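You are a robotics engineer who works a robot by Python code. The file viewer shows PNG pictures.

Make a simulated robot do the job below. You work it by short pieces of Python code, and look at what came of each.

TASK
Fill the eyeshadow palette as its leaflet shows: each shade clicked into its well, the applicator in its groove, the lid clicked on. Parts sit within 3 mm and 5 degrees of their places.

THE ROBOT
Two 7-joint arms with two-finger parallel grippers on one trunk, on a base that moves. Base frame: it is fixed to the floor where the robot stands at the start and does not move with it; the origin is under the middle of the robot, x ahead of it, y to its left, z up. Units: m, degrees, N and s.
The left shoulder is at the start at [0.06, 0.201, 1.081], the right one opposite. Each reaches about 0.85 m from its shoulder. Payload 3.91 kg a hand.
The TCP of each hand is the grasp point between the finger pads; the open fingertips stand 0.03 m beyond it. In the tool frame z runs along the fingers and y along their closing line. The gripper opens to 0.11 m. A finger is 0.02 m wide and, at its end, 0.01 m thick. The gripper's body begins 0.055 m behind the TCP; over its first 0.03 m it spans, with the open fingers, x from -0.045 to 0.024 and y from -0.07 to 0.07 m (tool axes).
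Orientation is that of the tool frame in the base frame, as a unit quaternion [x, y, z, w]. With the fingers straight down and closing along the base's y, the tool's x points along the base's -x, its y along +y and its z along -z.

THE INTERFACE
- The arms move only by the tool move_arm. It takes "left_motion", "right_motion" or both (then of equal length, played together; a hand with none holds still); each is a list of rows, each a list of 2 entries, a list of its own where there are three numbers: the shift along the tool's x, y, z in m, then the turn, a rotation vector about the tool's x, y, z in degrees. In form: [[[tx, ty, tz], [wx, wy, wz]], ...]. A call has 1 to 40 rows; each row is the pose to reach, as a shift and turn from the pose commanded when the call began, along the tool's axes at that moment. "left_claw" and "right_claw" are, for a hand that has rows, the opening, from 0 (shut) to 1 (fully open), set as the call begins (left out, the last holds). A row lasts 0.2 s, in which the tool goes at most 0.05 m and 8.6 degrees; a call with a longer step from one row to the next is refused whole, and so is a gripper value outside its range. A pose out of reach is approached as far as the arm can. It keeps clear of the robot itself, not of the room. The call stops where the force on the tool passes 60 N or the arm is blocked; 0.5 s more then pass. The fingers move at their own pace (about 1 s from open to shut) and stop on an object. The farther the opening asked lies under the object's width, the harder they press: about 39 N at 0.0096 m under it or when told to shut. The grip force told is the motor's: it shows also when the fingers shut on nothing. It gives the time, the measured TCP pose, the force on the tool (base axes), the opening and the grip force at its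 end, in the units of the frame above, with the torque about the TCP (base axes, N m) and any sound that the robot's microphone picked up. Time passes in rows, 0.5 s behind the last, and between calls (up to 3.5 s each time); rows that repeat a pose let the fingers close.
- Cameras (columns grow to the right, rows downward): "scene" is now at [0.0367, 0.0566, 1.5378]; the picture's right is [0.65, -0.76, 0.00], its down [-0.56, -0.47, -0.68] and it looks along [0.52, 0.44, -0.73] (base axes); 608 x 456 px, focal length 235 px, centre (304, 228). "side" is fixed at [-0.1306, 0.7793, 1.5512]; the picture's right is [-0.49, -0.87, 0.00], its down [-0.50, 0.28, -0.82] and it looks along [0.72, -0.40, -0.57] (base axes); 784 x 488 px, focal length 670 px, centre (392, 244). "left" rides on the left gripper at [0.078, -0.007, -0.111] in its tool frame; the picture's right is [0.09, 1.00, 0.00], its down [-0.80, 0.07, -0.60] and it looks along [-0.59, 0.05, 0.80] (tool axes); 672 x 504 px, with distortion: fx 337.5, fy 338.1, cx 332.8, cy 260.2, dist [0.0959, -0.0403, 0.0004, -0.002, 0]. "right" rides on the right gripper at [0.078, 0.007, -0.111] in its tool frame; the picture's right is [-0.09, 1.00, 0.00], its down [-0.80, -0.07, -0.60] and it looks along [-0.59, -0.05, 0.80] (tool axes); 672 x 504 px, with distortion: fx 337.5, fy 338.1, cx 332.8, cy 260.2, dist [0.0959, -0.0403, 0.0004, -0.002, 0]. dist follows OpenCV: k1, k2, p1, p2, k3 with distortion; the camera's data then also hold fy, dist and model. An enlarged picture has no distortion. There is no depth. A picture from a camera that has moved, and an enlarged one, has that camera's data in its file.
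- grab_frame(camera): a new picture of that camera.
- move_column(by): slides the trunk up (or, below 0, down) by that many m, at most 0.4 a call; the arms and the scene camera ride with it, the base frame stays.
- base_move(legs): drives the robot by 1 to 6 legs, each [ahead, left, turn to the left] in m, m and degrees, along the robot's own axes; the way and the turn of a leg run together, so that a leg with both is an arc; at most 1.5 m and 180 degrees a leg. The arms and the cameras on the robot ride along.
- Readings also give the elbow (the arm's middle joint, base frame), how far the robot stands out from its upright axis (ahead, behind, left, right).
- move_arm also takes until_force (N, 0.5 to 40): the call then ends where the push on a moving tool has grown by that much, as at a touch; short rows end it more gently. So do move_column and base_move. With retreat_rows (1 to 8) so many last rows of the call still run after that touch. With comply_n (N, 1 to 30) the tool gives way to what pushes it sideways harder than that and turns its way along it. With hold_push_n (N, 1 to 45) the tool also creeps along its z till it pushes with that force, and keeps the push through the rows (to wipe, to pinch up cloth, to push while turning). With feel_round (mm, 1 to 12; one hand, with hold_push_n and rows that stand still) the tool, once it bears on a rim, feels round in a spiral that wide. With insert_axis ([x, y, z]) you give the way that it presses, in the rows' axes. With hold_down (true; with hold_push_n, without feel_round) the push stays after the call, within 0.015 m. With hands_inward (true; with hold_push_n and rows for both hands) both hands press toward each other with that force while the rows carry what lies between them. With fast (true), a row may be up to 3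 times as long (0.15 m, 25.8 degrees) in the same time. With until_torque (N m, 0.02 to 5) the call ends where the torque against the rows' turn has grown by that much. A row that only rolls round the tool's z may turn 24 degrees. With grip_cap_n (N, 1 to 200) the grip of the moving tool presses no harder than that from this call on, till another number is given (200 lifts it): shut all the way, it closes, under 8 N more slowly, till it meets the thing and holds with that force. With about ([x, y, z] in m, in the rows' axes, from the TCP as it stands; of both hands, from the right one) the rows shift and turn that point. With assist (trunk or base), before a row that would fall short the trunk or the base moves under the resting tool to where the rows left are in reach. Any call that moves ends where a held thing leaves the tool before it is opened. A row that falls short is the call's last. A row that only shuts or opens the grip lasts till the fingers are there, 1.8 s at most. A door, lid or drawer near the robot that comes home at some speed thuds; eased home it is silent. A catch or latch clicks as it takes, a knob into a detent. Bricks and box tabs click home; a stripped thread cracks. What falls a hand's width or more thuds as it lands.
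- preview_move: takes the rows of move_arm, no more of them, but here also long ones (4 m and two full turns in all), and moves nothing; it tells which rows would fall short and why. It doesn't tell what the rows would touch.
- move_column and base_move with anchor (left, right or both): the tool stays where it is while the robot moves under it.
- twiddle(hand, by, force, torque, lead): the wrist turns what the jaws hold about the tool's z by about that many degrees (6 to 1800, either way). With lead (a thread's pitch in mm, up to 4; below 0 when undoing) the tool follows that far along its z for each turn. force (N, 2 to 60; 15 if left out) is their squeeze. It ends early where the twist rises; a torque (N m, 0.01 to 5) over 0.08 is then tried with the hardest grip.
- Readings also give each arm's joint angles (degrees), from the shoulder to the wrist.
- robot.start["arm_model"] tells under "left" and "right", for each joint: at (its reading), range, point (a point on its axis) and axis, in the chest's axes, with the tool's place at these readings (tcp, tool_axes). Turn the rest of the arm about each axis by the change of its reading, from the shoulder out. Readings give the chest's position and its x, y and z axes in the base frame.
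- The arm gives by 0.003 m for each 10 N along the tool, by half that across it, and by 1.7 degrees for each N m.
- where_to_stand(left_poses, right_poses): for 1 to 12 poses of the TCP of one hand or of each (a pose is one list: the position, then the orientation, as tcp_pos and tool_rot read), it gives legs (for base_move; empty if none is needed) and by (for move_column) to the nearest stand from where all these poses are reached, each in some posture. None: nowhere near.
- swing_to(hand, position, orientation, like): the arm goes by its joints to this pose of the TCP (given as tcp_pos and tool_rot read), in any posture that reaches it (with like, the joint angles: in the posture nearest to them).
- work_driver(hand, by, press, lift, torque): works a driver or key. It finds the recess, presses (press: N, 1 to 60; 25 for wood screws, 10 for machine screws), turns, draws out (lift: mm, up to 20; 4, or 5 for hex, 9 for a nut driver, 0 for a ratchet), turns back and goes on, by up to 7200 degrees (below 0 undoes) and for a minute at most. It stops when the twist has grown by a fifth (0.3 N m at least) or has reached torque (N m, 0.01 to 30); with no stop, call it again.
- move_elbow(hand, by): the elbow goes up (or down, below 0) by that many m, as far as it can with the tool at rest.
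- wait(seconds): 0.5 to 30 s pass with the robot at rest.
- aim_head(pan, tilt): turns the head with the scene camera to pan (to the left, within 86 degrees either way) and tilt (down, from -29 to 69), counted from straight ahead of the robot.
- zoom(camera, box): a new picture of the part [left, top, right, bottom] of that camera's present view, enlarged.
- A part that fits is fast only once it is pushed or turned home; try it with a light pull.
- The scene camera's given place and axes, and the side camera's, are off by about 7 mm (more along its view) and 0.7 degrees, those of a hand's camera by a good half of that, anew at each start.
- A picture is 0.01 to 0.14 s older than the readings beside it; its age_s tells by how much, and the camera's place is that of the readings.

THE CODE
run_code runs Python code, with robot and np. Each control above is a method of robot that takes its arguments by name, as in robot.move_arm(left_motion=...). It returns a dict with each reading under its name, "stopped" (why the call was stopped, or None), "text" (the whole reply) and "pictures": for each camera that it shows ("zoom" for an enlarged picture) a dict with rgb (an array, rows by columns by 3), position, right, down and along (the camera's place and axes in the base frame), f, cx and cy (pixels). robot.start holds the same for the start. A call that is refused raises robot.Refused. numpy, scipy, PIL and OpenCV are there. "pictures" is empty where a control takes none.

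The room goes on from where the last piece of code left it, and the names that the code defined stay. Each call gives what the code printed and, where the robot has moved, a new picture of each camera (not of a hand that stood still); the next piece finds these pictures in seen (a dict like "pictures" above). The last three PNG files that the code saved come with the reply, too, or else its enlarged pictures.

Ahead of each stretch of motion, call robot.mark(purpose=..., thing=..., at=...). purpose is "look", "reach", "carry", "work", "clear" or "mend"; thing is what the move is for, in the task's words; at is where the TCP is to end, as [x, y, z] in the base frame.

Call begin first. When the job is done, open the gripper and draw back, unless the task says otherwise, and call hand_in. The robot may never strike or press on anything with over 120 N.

Request:
begin()

```text
The code runs in /workdir/runs/start0.
time: 0.0
left_tcp_pos: [0.2833, 0.3459, 1.18]
left_tool_rot: [0.0, 1.0, -0.001, 0.0]
left_contact_force: [-0.4, 0.4, -0.8]
left_moment: [0.0, 0.02, 0.02]
left_grip_width: 0.1101
left_grasp_force: 0.1
left_joint angles: [3.6, -15.2, -3.0, 103.6, -20.7, 89.3, -6.7]
left_elbow: [-0.0287, 0.3085, 1.3886]
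right_tcp_pos: [0.3743, 0.0519, 1.1655]
right_tool_rot: [0.0, 1.0, 0.0, -0.001]
right_contact_force: [0.5, 1.0, -0.5]
right_moment: [0.03, -0.02, 0.01]
right_grip_width: 0.1102
right_grasp_force: 0.0
right_joint angles: [-50.9, 29.6, -5.6, 80.7, -11.1, 84.5, 48.1]
right_elbow: [0.1635, -0.1832, 1.4017]
trunk travel left (down, up): [-0.525, 0.065]
robot x, y, heading: [-0.0026, 0.0018, 0.1]
stands out: [0.426, 0.287, 0.415, 0.298]
chest position: [0.0019, 0.0008, 1.0797]
chest axes: [[1.0, 0.0, -0.001], [0.0, 1.0, -0.0009], [0.001, 0.0009, 1.0]]
head pan, tilt: [40.3, 46.8]
at 0 s; pictures: scene, right, left, side
```

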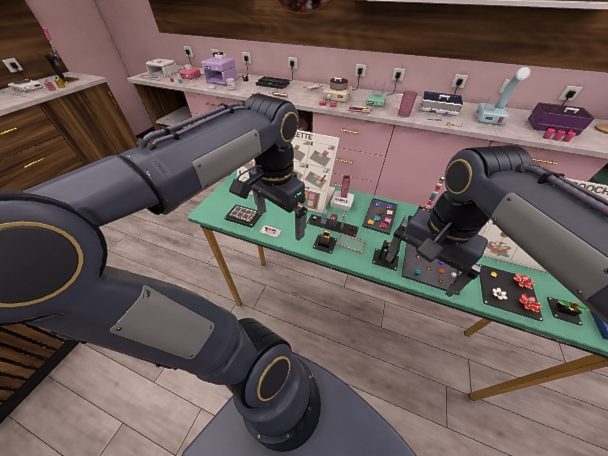

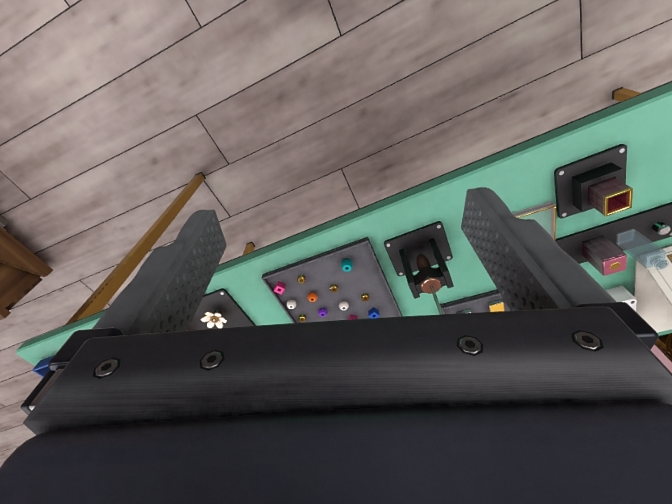

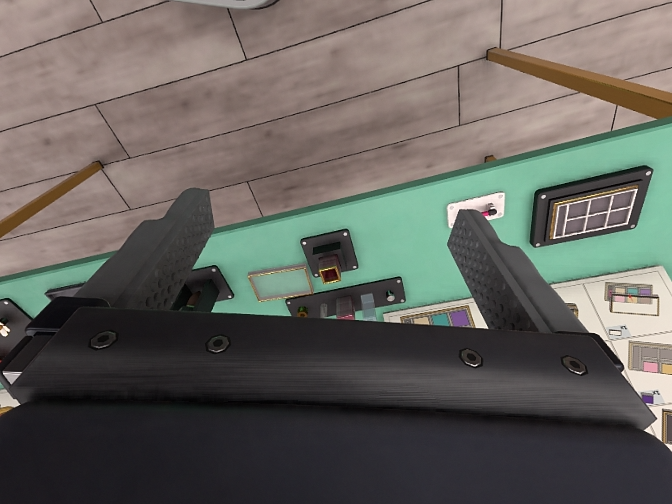

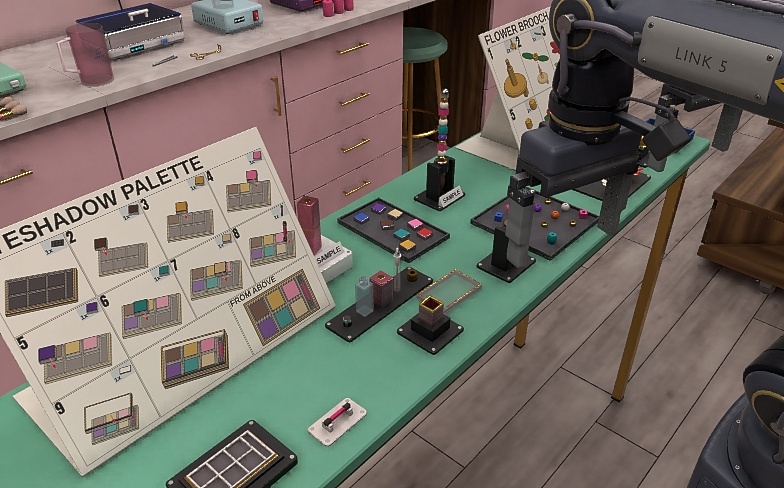

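```python
from PIL import Image
import json
def save(p,name):
    Image.fromarray(p['rgb']).save(name)
def Z(cam,box,name=None):
    r=robot.zoom(camera=cam,box=box)
    p=r['pictures']['zoom']
    if name: save(p,name)
    return p
a=Z('side',[0,120,340,480],'a.png')
b=Z('side',[220,250,340,360],'b.png')
c=Z('side',[320,180,460,280],'c.png')
print(a['rgb'].shape,b['rgb'].shape, {k:v for k,v in b.items() if k!='rgb'})
print(robot.start.keys())
print(json.dumps(robot.start['arm_model']))
```

```text
(488, 784, 3) (488, 784, 3) {'position': array([-0.1306,  0.7793,  1.5512]), 'right': array([-0.4856, -0.8742,  0.    ]), 'down': array([-0.4972,  0.2762, -0.8225]), 'along': array([ 0.719 , -0.3994, -0.5688]), 'f': 2974.1, 'cx': 888.9, 'cy': -26.6, 'age_s': 0.056}
dict_keys(['stopped', 'text', 'time', 'left_tcp_pos', 'left_tool_rot', 'left_contact_force', 'left_moment', 'left_grip_width', 'left_grasp_force', 'left_joint angles', 'left_elbow', 'right_tcp_pos', 'right_tool_rot', 'right_contact_force', 'right_moment', 'right_grip_width', 'right_grasp_force', 'right_joint angles', 'right_elbow', 'trunk travel left (down, up)', 'robot x, y, heading', 'stands out', 'chest position', 'chest axes', 'head pan, tilt', 'pictures', 'arm_model'])
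{"left": {"at": [3.62, -15.2, -2.98, 103.6, -20.7, 89.26, -6.66], "range": [[-129.0, 129.0], [-84.0, 118.0], [-147.0, 147.0], [2.0, 152.0], [-164.0, 164.0], [-115.0, 115.0], [-172.0, 172.0]], "point": [[0.0591, 0.1454, -0.1508], [0.0589, 0.2004, 0.0005], [0.0323, 0.2323, 0.093], [-0.0298, 0.3068, 0.3088], [0.0694, 0.3183, 0.3076], [0.2801, 0.343, 0.3051], [0.2801, 0.343, 0.2351]], "axis": [[-0.0009, 0.3421, 0.9397], [-0.0629, 0.9378, -0.3414], [0.2626, -0.3145, -0.9122], [-0.1128, 0.9289, -0.3527], [-0.9932, -0.1161, 0.0119], [-0.1161, 0.9932, 0.0008], [-0.0009, -0.0009, 1.0]], "slides": [false, false, false, false, false, false, false], "tcp": [0.2803, 0.3432, 0.1001], "tool_axes": [[-1.0, -0.0001, -0.0009], [-0.0001, 1.0, 0.0009], [0.0009, 0.0009, -1.0]]}, "right": {"at": [-50.87, 29.55, -5.62, 80.73, -11.15, 84.49, 48.11], "range": [[-129.0, 129.0], [-84.0, 118.0], [-147.0, 147.0], [2.0, 152.0], [-164.0, 164.0], [-115.0, 115.0], [-172.0, 172.0]], "point": [[0.0591, -0.147, -0.151], [0.0589, -0.2024, 0.0001], [0.0904, -0.1963, 0.0963], [0.1638, -0.182, 0.3208], [0.2302, -0.108, 0.3113], [0.3712, 0.0493, 0.2912], [0.3712, 0.0493, 0.2212]], "axis": [[0.0009, 0.3437, -0.9391], [-0.7759, 0.5927, 0.2162], [0.3104, 0.0602, 0.9487], [-0.7183, 0.6685, 0.1925], [0.6645, 0.7413, -0.0947], [-0.7446, 0.6675, 0.0], [0.0009, 0.0011, -1.0]], "slides": [false, false, false, false, false, false, false], "tcp": [0.3714, 0.0495, 0.0862], "tool_axes": [[-1.0, -0.0003, -0.0009], [-0.0003, 1.0, 0.0011], [0.0009, 0.0011, -1.0]]}}
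at 0 s; pictures: a.png, b.png, c.png
```

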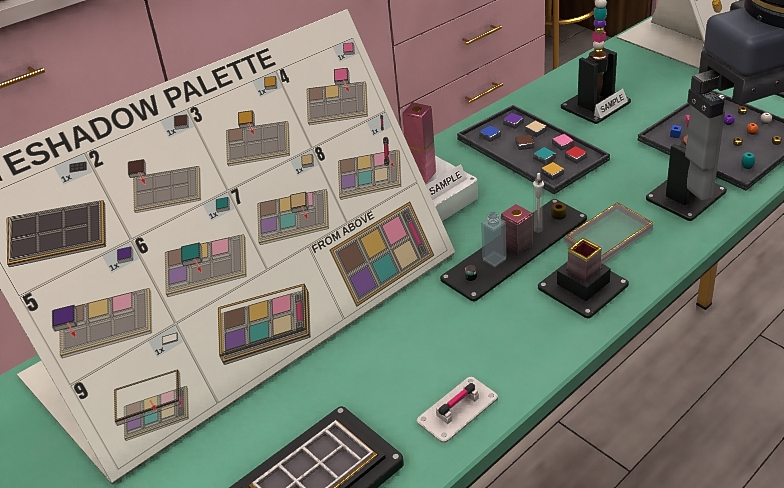

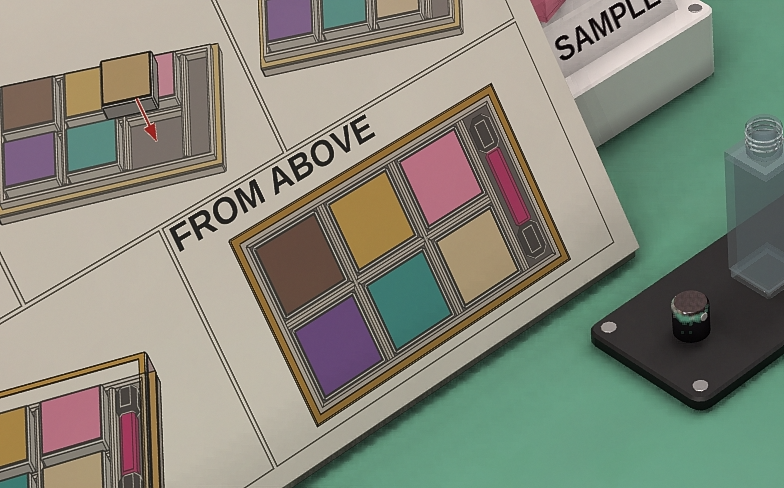

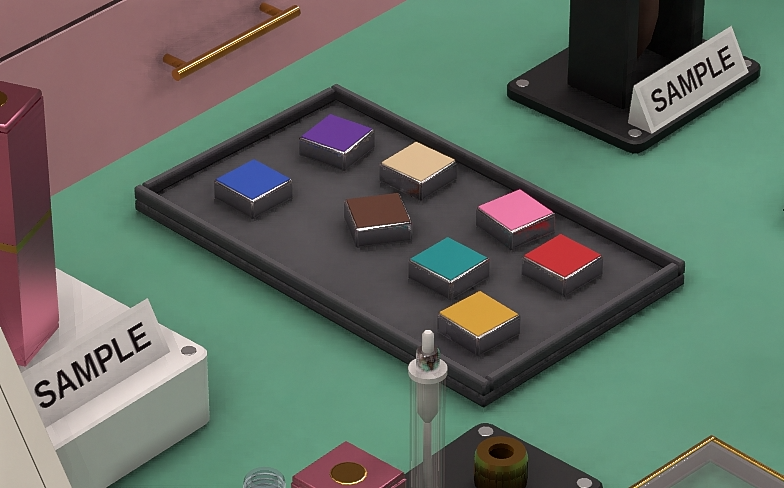

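```python
a=Z('side',[0,190,190,330],'a.png')
b=Z('side',[130,130,320,280],'b.png')
c=Z('side',[20,310,250,470],'c.png')
```

```text
at 0 s; pictures: a.png, b.png, c.png
```

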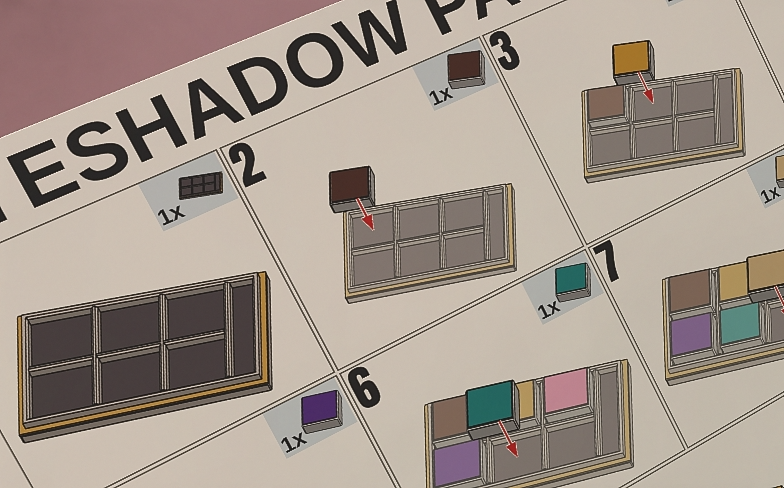

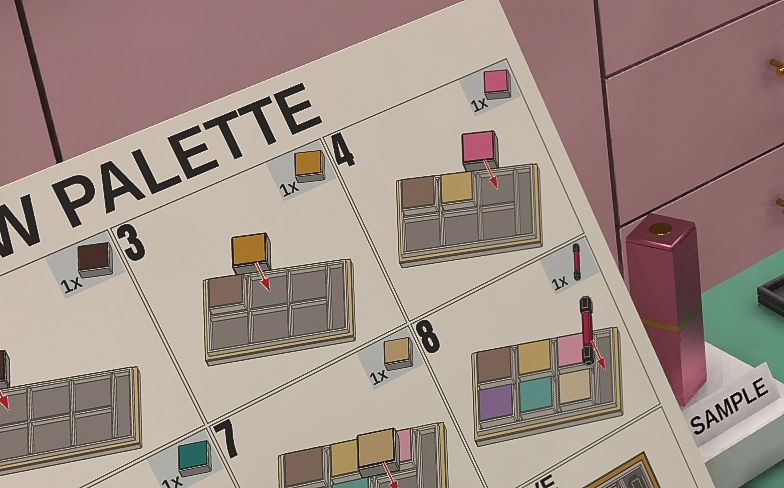

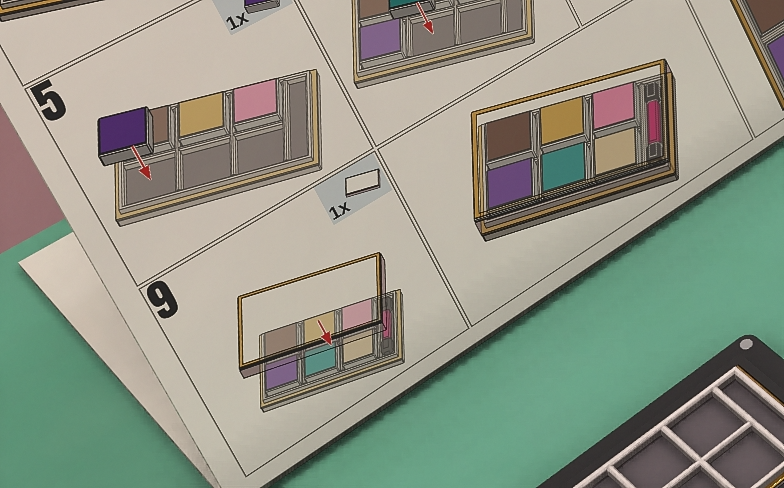

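```python
a=Z('side',[160,400,310,488],'a.png')
b=Z('side',[285,385,385,455],'b.png')
c=Z('side',[385,255,505,360],'c.png')
```

```text
at 0 s; pictures: a.png, b.png, c.png
```

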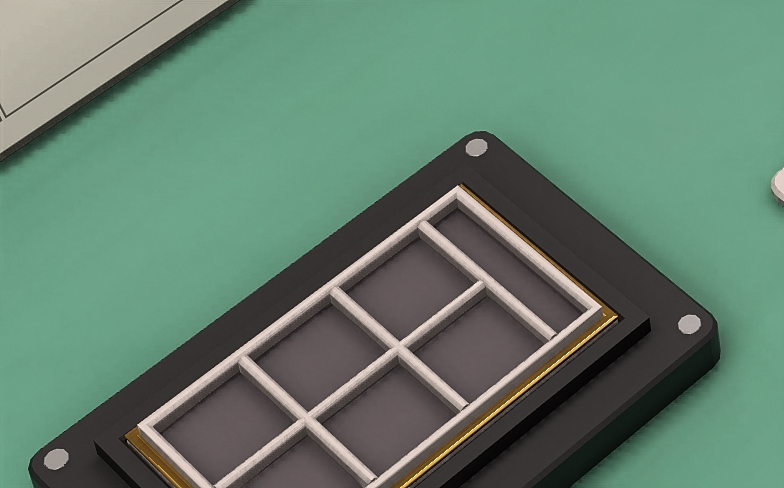

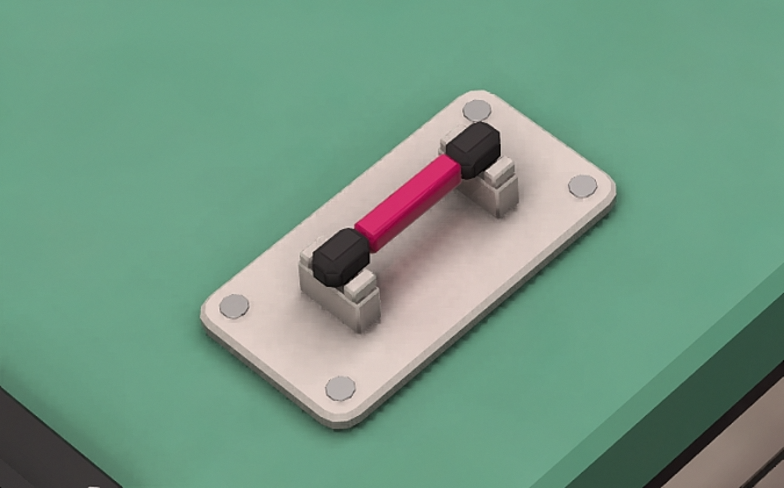

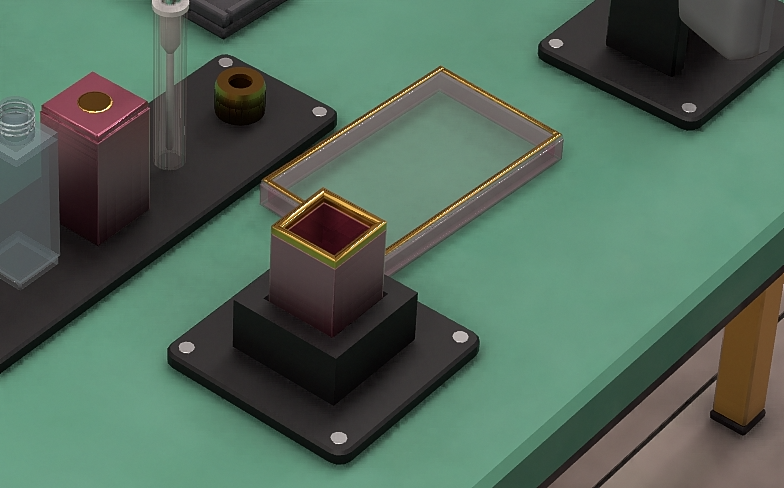

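```python
a=Z('scene',[200,160,420,290],'a.png')
b=Z('left',[510,150,672,270],'b.png')
c=Z('left',[230,220,370,325],'c.png')
```

```text
at 0 s; pictures: a.png, b.png, c.png
```

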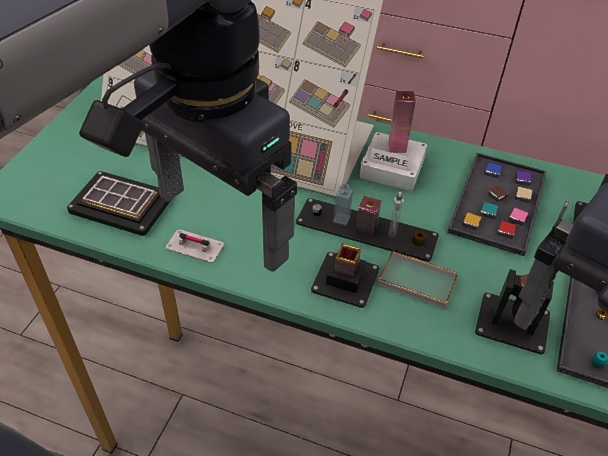

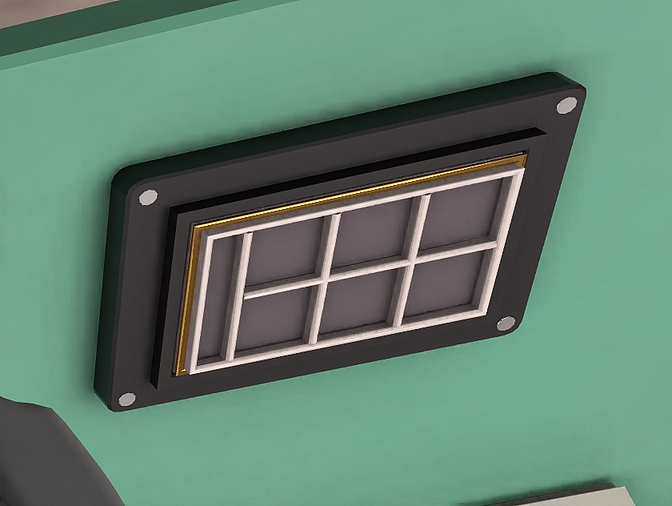

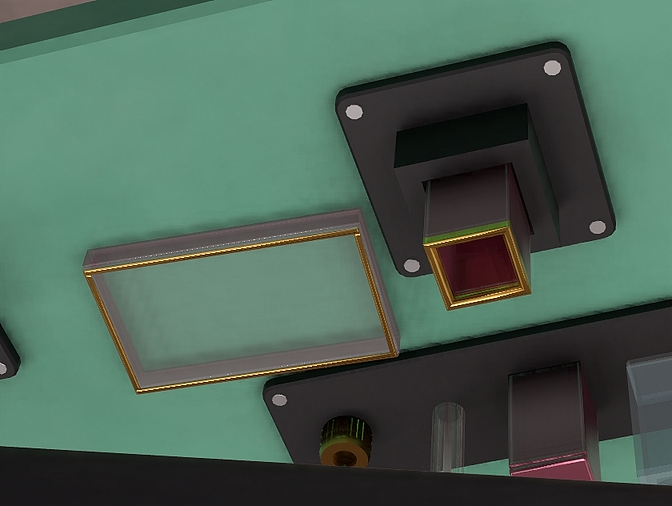

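```python
import cv2
from scipy.spatial.transform import Rotation as R
np.set_printoptions(precision=4,suppress=True,linewidth=150)
def ray(p,u,v):
    if 'dist' in p and p.get('dist') is not None:
        K=np.array([[p['f'],0,p['cx']],[0,p.get('fy',p['f']),p['cy']],[0,0,1.]])
        x,y=cv2.undistortPoints(np.array([[[u,v]]],float),K,np.array(p['dist'],float))[0,0]
    else:
        x=(u-p['cx'])/p['f']; y=(v-p['cy'])/p.get('fy',p['f'])
    d=np.array(p['along'])+x*np.array(p['right'])+y*np.array(p['down'])
    return np.array(p['position'],float),d/np.linalg.norm(d)
def proj(p,X):
    X=np.atleast_2d(X)-np.array(p['position'])
    c=np.stack([X@np.array(p['right']),X@np.array(p['down']),X@np.array(p['along'])],1)
    if 'dist' in p and p.get('dist') is not None:
        K=np.array([[p['f'],0,p['cx']],[0,p.get('fy',p['f']),p['cy']],[0,0,1.]])
        return cv2.projectPoints(c,np.zeros(3),np.zeros(3),K,np.array(p['dist'],float))[0][:,0]
    return np.stack([p['cx']+p['f']*c[:,0]/c[:,2],p['cy']+p.get('fy',p['f'])*c[:,1]/c[:,2]],1)
def tri(*obs):
    A=np.zeros((3,3));b=np.zeros(3);rs=[]
    for p,u,v in obs:
        o,d=ray(p,u,v);M=np.eye(3)-np.outer(d,d);A+=M;b+=M@o;rs.append((o,M))
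    X=np.linalg.solve(A,b)
    return X,[round(float(np.linalg.norm(M@(X-o))),4) for o,M in rs]
def onz(p,u,v,z):
    o,d=ray(p,u,v);return o+d*(z-o[2])/d[2]
sp=Z('side',[160,400,310,488]); sa=Z('side',[285,385,385,455]); sl=Z('side',[385,255,505,360]); st=Z('side',[320,180,460,280])
lp=Z('left',[510,150,672,270]); ll=Z('left',[230,220,370,325])
print('screws')
print(tri((sp,476,147),(lp,127,399)));print(tri((sp,689,324),(lp,148,197)));print(tri((sp,56,459),(lp,505,324)))
print('palette corners')
print(tri((sp,459,190),(lp,190,370)));print(tri((sp,598,309),(lp,207,232)));print(tri((sp,140,426),(lp,485,312)))
print('lid')
print(tri((sl,442,68),(ll,138,391)));print(tri((sl,561,134),(ll,86,273)));print(tri((sl,264,181),(ll,396,354)))
print({k:v for k,v in robot.start['pictures']['left'].items() if k!='rgb'})
ht=Z('scene',[355,190,405,240],'a.png')
hp=Z('scene',[218,198,288,245],'b.png')
la=Z('left',[440,180,520,240],'c.png')
```

```text
screws
(array([0.457 , 0.6578, 0.8772]), [0.0009, 0.0009])
(array([0.384 , 0.6318, 0.8763]), [0.0009, 0.0009])
(array([0.4179, 0.7692, 0.8767]), [0.0012, 0.0012])
palette corners
(array([0.4392, 0.6671, 0.8855]), [0.001, 0.001])
(array([0.3911, 0.6502, 0.8843]), [0.0016, 0.0016])
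(array([0.4097, 0.7508, 0.8859]), [0.0014, 0.0014])
lid
(array([0.6009, 0.2517, 0.8806]), [0.0008, 0.0008])
(array([0.5489, 0.237 , 0.8811]), [0.0012, 0.0012])
(array([0.5787, 0.3391, 0.8782]), [0.0004, 0.0004])
{'position': array([0.2047, 0.3392, 1.2912]), 'right': array([-0.0881,  0.9961, -0.0012]), 'down': array([0.8009, 0.0715, 0.5946]), 'along': array([ 0.5924,  0.0515, -0.804 ]), 'f': 337.5, 'cx': 332.8, 'cy': 260.2, 'fy': 338.1, 'dist': array([ 0.0959, -0.0403,  0.0004, -0.002 ,  0.    ]), 'model': 'radial', 'age_s': 0.03}
at 0 s; pictures: a.png, b.png, c.png
```

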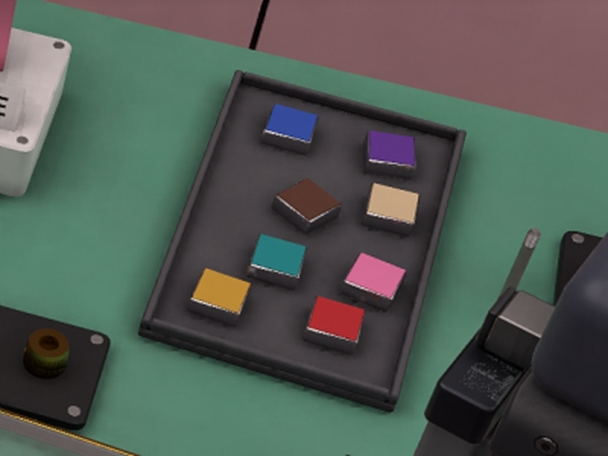

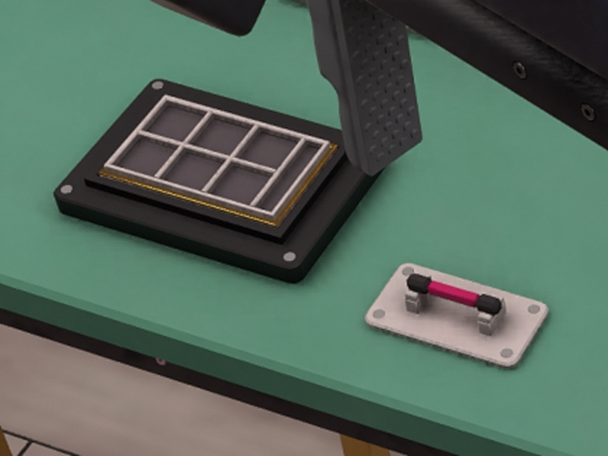

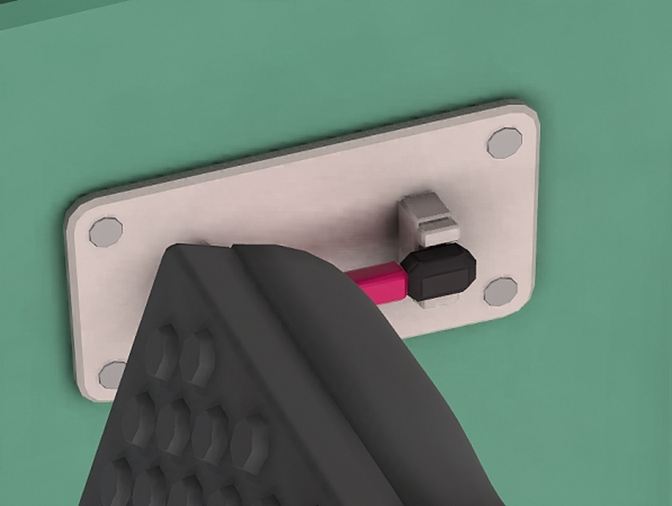

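```python
def blob(p,u,v,tol=28):
    im=cv2.GaussianBlur(p['rgb'],(3,3),0)
    lab=im.astype(float)
    c=lab[int(v)-2:int(v)+3,int(u)-2:int(u)+3].reshape(-1,3).mean(0)
    m=(np.linalg.norm(lab-c,axis=2)<tol).astype(np.uint8)
    n,l=cv2.connectedComponents(m,connectivity=4)
    return (l==l[int(v),int(u)]).astype(np.uint8)
def cen(m):
    ys,xs=np.nonzero(m);return xs.mean(),ys.mean()
def rect_on(p,m,z):
    cs=cv2.findContours(m,cv2.RETR_EXTERNAL,cv2.CHAIN_APPROX_NONE)[0]
    c=max(cs,key=len)[:,0]
    P=np.array([onz(p,u,v,z)[:2] for u,v in c])
    (x,y),(w,h),a=cv2.minAreaRect((P*1000).astype(np.float32))
    return np.array([x,y])/1000,(round(w,1),round(h,1)),round((a+45)%90-45,1)
S=dict(purple=((337,132),(391,148)),beige=((418,160),(393,202)),blue=((254,178),(290,124)),brown=((378,208),(307,199)),pink=((516,210),(375,276)),teal=((448,257),(278,255)),red=((562,256),(335,318)),gold=((479,313),(221,290)))
for k,(a,b) in S.items():
    ma=blob(st,*a,tol=20 if k=='brown' else 30);mb=blob(ht,*b,tol=16 if k=='brown' else 30)
    X,e=tri((st,*cen(ma)),(ht,*cen(mb)))
    print(k,X,e,rect_on(st,ma,0.879),rect_on(ht,mb,0.879))
print('app screws')
print(tri((sa,234,306),(la,500,291),(hp,407,270)));print(tri((sa,340,388),(la,504,143),(hp,378,314)));print(tri((sa,582,186),(la,106,232),(hp,507,353)))
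print('app ends',tri((sa,340,254),(la,442,274),(hp,418,283)),tri((sa,474,148),(hp,489,303)))
s0=robot.start['pictures']['side'];h0=robot.start['pictures']['scene']
hz=Z('scene',[200,160,420,290])
print('sample top',tri((s0,308,200),(hz,405,95)))
print('tube top',tri((s0,397,248),(hz,399,192)))
print('holder top',tri((s0,431,304),(hz,350,252)))
print('leaflet bottom right',onz(s0,334,306,0.866),'bottom left',onz(s0,83,476,0.866))
print('leaflet top right',tri((s0,258,127),(h0,339,137)))
print('table edge',onz(s0,330,488,0.866),onz(s0,600,243,0.866))
print('bead sample top',tri((s0,445,90),(h0,440,180)))
```

```text
purple [0.8472 0.2651 0.8724] [0.0014, 0.0014] (array([0.8402, 0.2695]), (20.0, 20.3), 28.0) (array([0.837 , 0.2623]), (20.1, 19.6), 26.7)
beige [0.8126 0.2474 0.8726] [0.0015, 0.0015] (array([0.8063, 0.2517]), (19.6, 19.8), 19.9) (array([0.8026, 0.2449]), (20.4, 19.3), 18.8)
blue [0.8333 0.3094 0.8723] [0.0013, 0.0013] (array([0.8259, 0.3135]), (19.6, 19.6), 16.7) (array([0.8233, 0.3063]), (19.6, 19.5), 16.4)
brown [0.7901 0.278  0.8725] [0.0012, 0.0012] (array([0.7834, 0.2822]), (20.5, 20.2), -16.1) (array([0.781 , 0.2754]), (20.3, 19.8), -16.9)
pink [0.7643 0.232  0.8728] [0.0014, 0.0014] (array([0.7583, 0.2364]), (19.5, 19.5), 7.8) (array([0.7554, 0.2299]), (19.5, 19.5), 7.2)
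teal [0.7482 0.2706 0.8726] [0.0011, 0.0011] (array([0.7417, 0.275 ]), (19.7, 19.8), 17.3) (array([0.7398, 0.2681]), (19.7, 19.7), 16.6)
red [0.729  0.2327 0.8728] [0.0012, 0.0012] (array([0.7231, 0.2372]), (19.4, 19.7), 16.7) (array([0.7209, 0.2307]), (19.2, 19.5), 16.4)
gold [0.7118 0.279  0.8726] [0.001, 0.001] (array([0.7054, 0.2833]), (19.6, 19.7), 14.0) (array([0.704 , 0.2765]), (19.5, 19.4), 13.1)
app screws
(array([0.4215, 0.5904, 0.8649]), [0.0004, 0.0039, 0.0039])
(array([0.395 , 0.5809, 0.8645]), [0.0003, 0.0038, 0.0038])
(array([0.4165, 0.5212, 0.8639]), [0.0006, 0.0039, 0.0036])
app ends (array([0.4129, 0.572 , 0.877 ]), [0.0004, 0.0041, 0.0038]) (array([0.4278, 0.538 , 0.874 ]), [0.0012, 0.0012])
sample top (array([0.7577, 0.4423, 0.9876]), [0.0006, 0.0006])
tube top (array([0.6182, 0.354 , 0.9471]), [0.0008, 0.0008])
holder top (array([0.5139, 0.3557, 0.9121]), [0.0011, 0.0011])
leaflet bottom right [0.6292 0.4624 0.866 ] bottom left [0.4882 0.8589 0.866 ]
leaflet top right (array([0.7709, 0.507 , 1.1275]), [0.0009, 0.0009])
table edge [0.3295 0.6072 0.866 ] [ 0.5564 -0.0308  0.866 ]
bead sample top (array([0.8293, 0.1333, 1.0838]), [0.0079, 0.0079])
at 0 s; pictures: 023_zoom.png
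```

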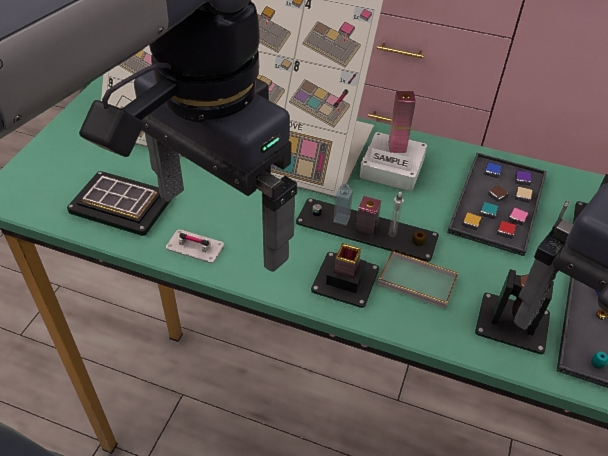

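```python
sp2=Z('side',[215,415,300,470],'a.png')
lp2=Z('left',[540,180,610,245],'b.png')
lf=Z('side',[150,320,240,395],'c.png')
def quat(yaw):
    return (R.from_euler('z',yaw,degrees=True)*R.from_quat([0,1,0,0])).as_quat()
def pose(x,y,z,yaw): return [x,y,z]+list(map(float,quat(yaw)))
ps=[pose(0.847,0.265,0.90,27.5),pose(0.847,0.265,1.0,27.5),pose(0.79,0.278,0.90,-16.5),pose(0.41,0.735,0.91,19.5),pose(0.41,0.735,1.0,19.5),pose(0.42,0.555,0.90,109.5),pose(0.564,0.288,0.89,105),pose(0.41,0.70,0.91,109.5)]
r=robot.where_to_stand(left_poses=ps);print(r['text'])
ps=[pose(0.847,0.265,0.90,27.5),pose(0.847,0.265,1.0,27.5),pose(0.79,0.278,0.90,-16.5),pose(0.41,0.735,0.91,19.5),pose(0.41,0.735,1.0,19.5),pose(0.42,0.555,0.90,-70.5),pose(0.564,0.288,0.89,-75),pose(0.41,0.70,0.91,-70.5)]
r=robot.where_to_stand(left_poses=ps);print(r['text'])
r=robot.where_to_stand(right_poses=ps);print(r['text'])
```

```text
legs: [[0.225, 0.075, 0.0]]
by: 0.0
legs: [[0.225, 0.075, 0.0]]
by: 0.0
legs: [[0.15, 0.375, 0.0], [0.0, 0.0, 30.0]]
by: 0.0
at 0 s; pictures: scene, side, a.png, b.png, c.png
```

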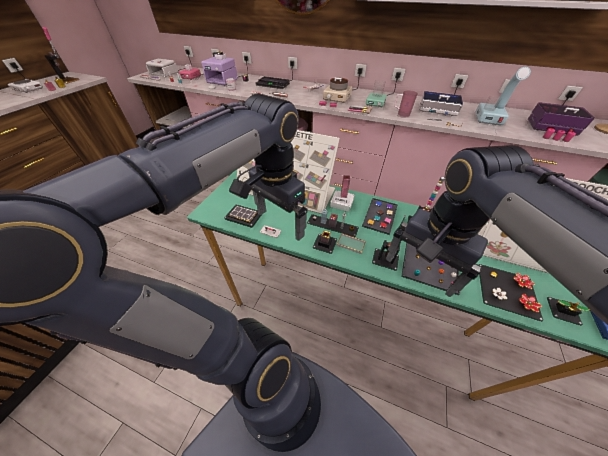

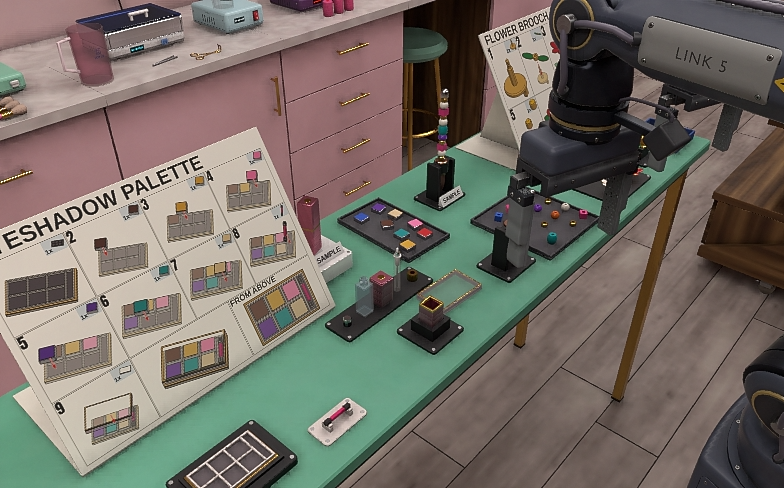

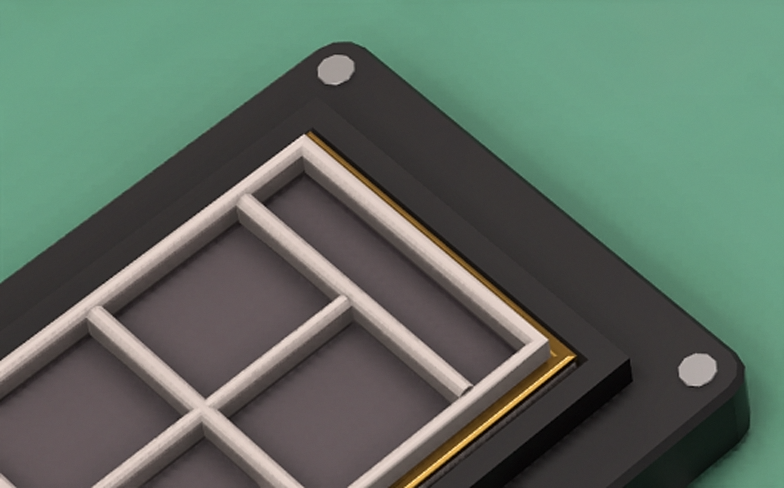

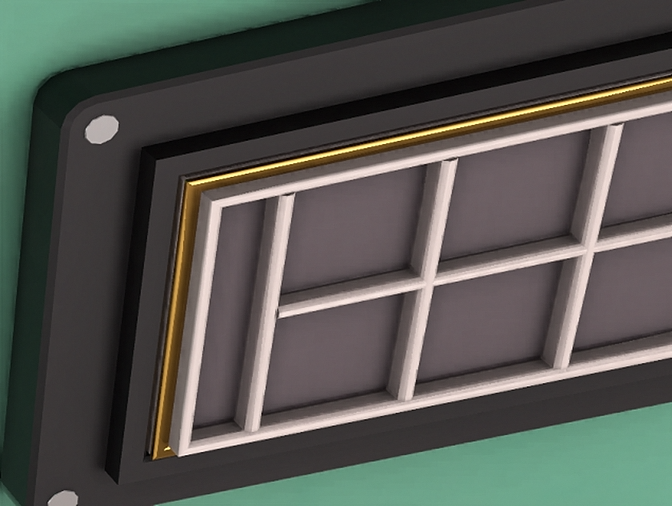

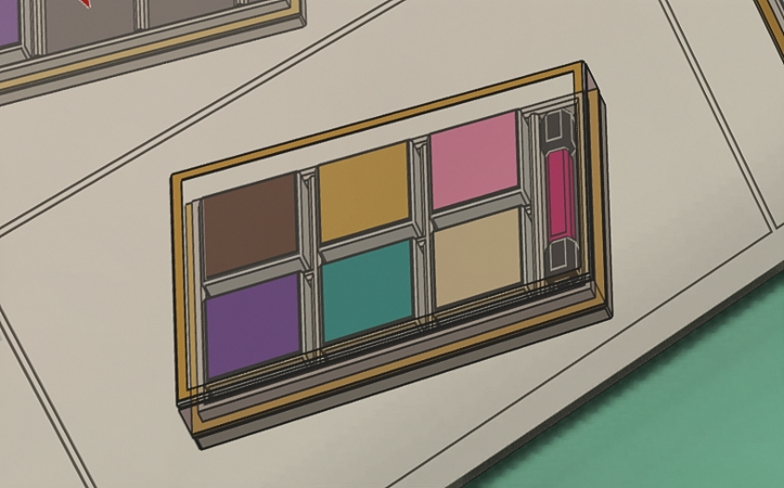

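```python
print('legs',onz(h0,472,397,0),onz(h0,240,303,0))
V={}   # stored views: name -> (picture, tool pose)
def tool_of(r,h='left'): return np.array(r[h+'_tcp_pos']),R.from_quat(r[h+'_tool_rot'])
T0=tool_of(robot.start)
robot.mark(purpose='reach',thing='brown shade',at=[0.79,0.278,0.90])
r=robot.base_move(legs=[[0.235,0.085,0]])
print(r['text'])
```

```text
legs [ 0.7717 -0.5005  0.    ] [0.3095 0.8669 0.    ]
time: 2.2
left_tcp_pos: [0.5194, 0.4304, 1.1801]
left_tool_rot: [0.001, 1.0, -0.001, 0.0]
left_contact_force: [0.2, 0.9, -0.1]
left_moment: [-0.02, 0.0, -0.04]
left_grip_width: 0.1101
left_grasp_force: 0.0
left_joint angles: [3.6, -15.2, -3.0, 103.6, -20.7, 89.3, -6.7]
left_elbow: [0.207, 0.3937, 1.3865]
right_tcp_pos: [0.6105, 0.1373, 1.1657]
right_tool_rot: [0.001, 1.0, -0.001, -0.002]
right_contact_force: [-0.5, -0.4, -0.4]
right_moment: [0.0, 0.0, 0.01]
right_grip_width: 0.1102
right_grasp_force: 0.1
right_joint angles: [-50.8, 29.6, -5.6, 80.7, -11.1, 84.6, 48.1]
right_elbow: [0.3986, -0.0927, 1.4004]
trunk travel left (down, up): [-0.525, 0.065]
robot x, y, heading: [0.2356, 0.0878, -0.4]
stands out: [0.427, 0.287, 0.416, 0.298]
chest position: [0.2372, 0.0878, 1.0804]
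chest axes: [[1.0, -0.0015, -0.0013], [0.0015, 1.0, -0.001], [0.0013, 0.001, 1.0]]
head pan, tilt: [40.3, 46.8]
at 2 s; pictures: scene, right, left, side
```

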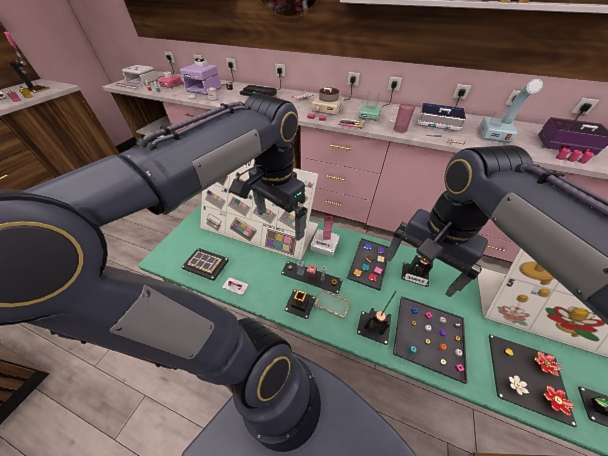

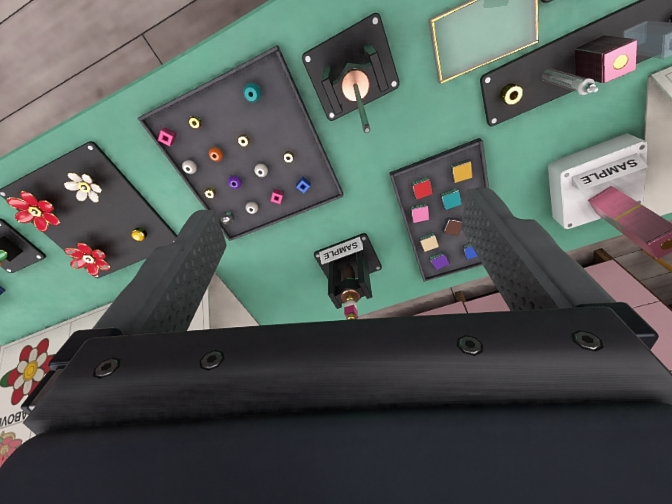

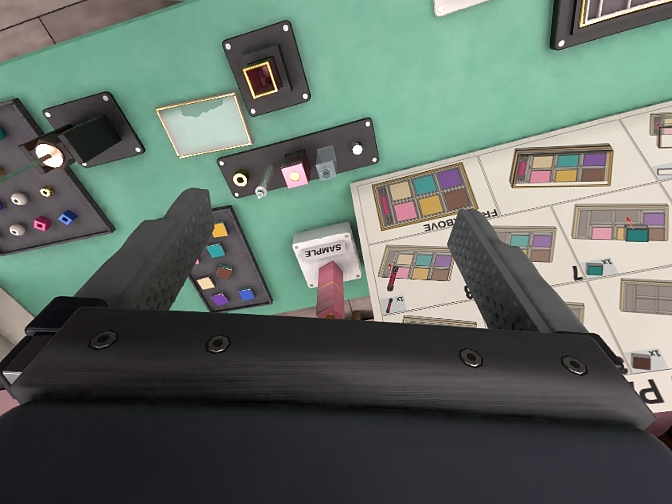

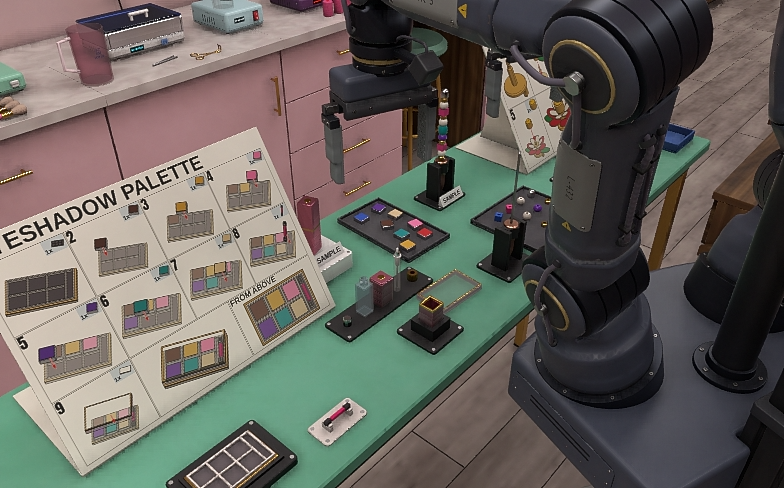

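```python
cur=r
L=seen['left']
LM={}
for n,(u,v) in dict(H1=(228,45),H2=(286,25),H3=(306,97),H4=(248,112),Q1=(222,162),Q2=(371,122),Q3=(376,159),Q4=(231,194),N1=(48,113),N2=(106,97),N3=(138,153)).items():
    LM[n]=onz(L,u,v,0.866)
LM['P1']=np.array([0.457,0.6578,0.876]);LM['P2']=np.array([0.384,0.6318,0.876]);LM['P3']=np.array([0.4179,0.7692,0.876]);LM['P4']=LM['P3']+LM['P2']-LM['P1']
LM['A1']=np.array([0.4215,0.5904,0.865]);LM['A2']=np.array([0.395,0.5809,0.865]);LM['A3']=np.array([0.4165,0.5212,0.865]);LM['A4']=LM['A1']+LM['A3']-LM['A2']
SH=dict(purple=[0.8472,0.2651],beige=[0.8126,0.2474],blue=[0.8333,0.3094],brown=[0.7901,0.278],pink=[0.7643,0.232],teal=[0.7482,0.2706],red=[0.729,0.2327],gold=[0.7118,0.279])
for k,v in SH.items(): LM[k]=np.array(v+[0.8725])
def sheet(ims,cols=6,s=160,name='a.png',labels=None):
    rows=(len(ims)+cols-1)//cols
    o=np.zeros((rows*s,cols*s,3),np.uint8)
    for i,im in enumerate(ims):
        t=cv2.resize(im,(s,s),interpolation=cv2.INTER_AREA).copy()
        if labels: cv2.putText(t,labels[i],(2,12),0,0.45,(255,255,0),1)
        o[i//cols*s:(i//cols+1)*s,i%cols*s:(i%cols+1)*s]=t
    Image.fromarray(o).save(name)
def find_screw(p,X,search=0.009):
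    (u,v),=proj(p,X); H,W=p['rgb'].shape[:2]
    d=(X-p['position'])@p['along']; sc=p['f']/d
    if not(0<=u<W and 0<=v<H): return None
    rad=int(sc*(search+0.005))
    x0,y0=max(0,int(u)-rad),max(0,int(v)-rad); x1,y1=min(W,int(u)+rad),min(H,int(v)+rad)
    im=p['rgb'][y0:y1,x0:x1]; g=cv2.GaussianBlur(im.astype(np.float32).mean(2),(0,0),max(0.7,sc*0.00012))
    best=None
    o,dd=ray(p,u,v); exp=np.pi*(0.0025*sc)**2*abs(dd[2])
    for sign in (1,-1):
      for th in np.arange(30,240,5):
        m=(sign*g>sign*th).astype(np.uint8)
        for c in cv2.findContours(m,cv2.RETR_LIST,cv2.CHAIN_APPROX_NONE)[0]:
            a=cv2.contourArea(c)
            if a<0.5*exp or a>2.0*exp or len(c)<8: continue
            (ex,ey),(ea,eb),an=cv2.fitEllipse(c)
            if np.hypot(ex+x0-u,ey+y0-v)>search*sc: continue
            t=np.radians(an); q=c[:,0]-[ex,ey]
            qx=q@[np.cos(t),np.sin(t)]/(ea/2); qy=q@[-np.sin(t),np.cos(t)]/(eb/2)
            err=np.std(np.hypot(qx,qy))
            if min(ea,eb)/max(ea,eb)<0.5: continue
            if best is None or err<best[0]: best=(err,ex+x0,ey+y0,(ea,eb),an)
    if best is None or best[0]>0.045: return None
    vis=im.copy(); cv2.ellipse(vis,((best[1]-x0,best[2]-y0),best[3],best[4]),(255,0,0),1)
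    return best[1],best[2],vis
def zoom_at(cam,X,half,full):
    (u,v),=proj(full,X); H,W=full['rgb'].shape[:2]
    if (X-full['position'])@full['along']<0.02 or not(3<=u<W-3 and 3<=v<H-3): return None
    hw=half*W/H
    x0=int(np.clip(u-hw,0,W-2*hw)); y0=int(np.clip(v-half,0,H-2*half))
    return Z(cam,[x0,y0,int(x0+2*hw),int(y0+2*half)])
OBS=[]
def addobs(cam,view,n,p,u,v):
    o,d=ray(p,u,v); M=np.array([p['right'],p['down'],p['along']]).T
    OBS.append(dict(cam=cam,view=view,n=n,o=o,M=M,c=M.T@d))
ims=[];labs=[]
def scan(cam,view,names,full=None,search=0.009):
    full=full or robot.grab_frame(camera=cam)['pictures'][cam]
    for n in names:
        p=zoom_at(cam,LM[n],42,full)
        if p is None: continue
        f=find_screw(p,LM[n],search)
        if f: addobs(cam,view,n,p,f[0],f[1]); ims.append(f[2]); labs.append(f'{cam}{view} {n}')
SCR=[n for n in LM if len(n)==2]
for cam in ['left','right','scene','side']: scan(cam,1,SCR,search=0.012)
for cam,ps in dict(left=[lp,ll,la],scene=[hp],side=[sl]).items():
    for p in ps:
        for n in SCR:
            if cam=='side' and any(o['cam']=='side' and o['n']==n for o in OBS): continue
            f=find_screw(p,LM[n],0.012)
            if f: addobs(cam,0,n,p,f[0],f[1]); ims.append(f[2]); labs.append(f'{cam}0 {n}')
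sheet(ims,10,120,'a.png',labs)
lt=Z('left',[180,195,290,320],'b.png'); rt=Z('right',[380,130,500,290],'c.png')
```

```text
at 2 s; pictures: a.png, b.png, c.png
```

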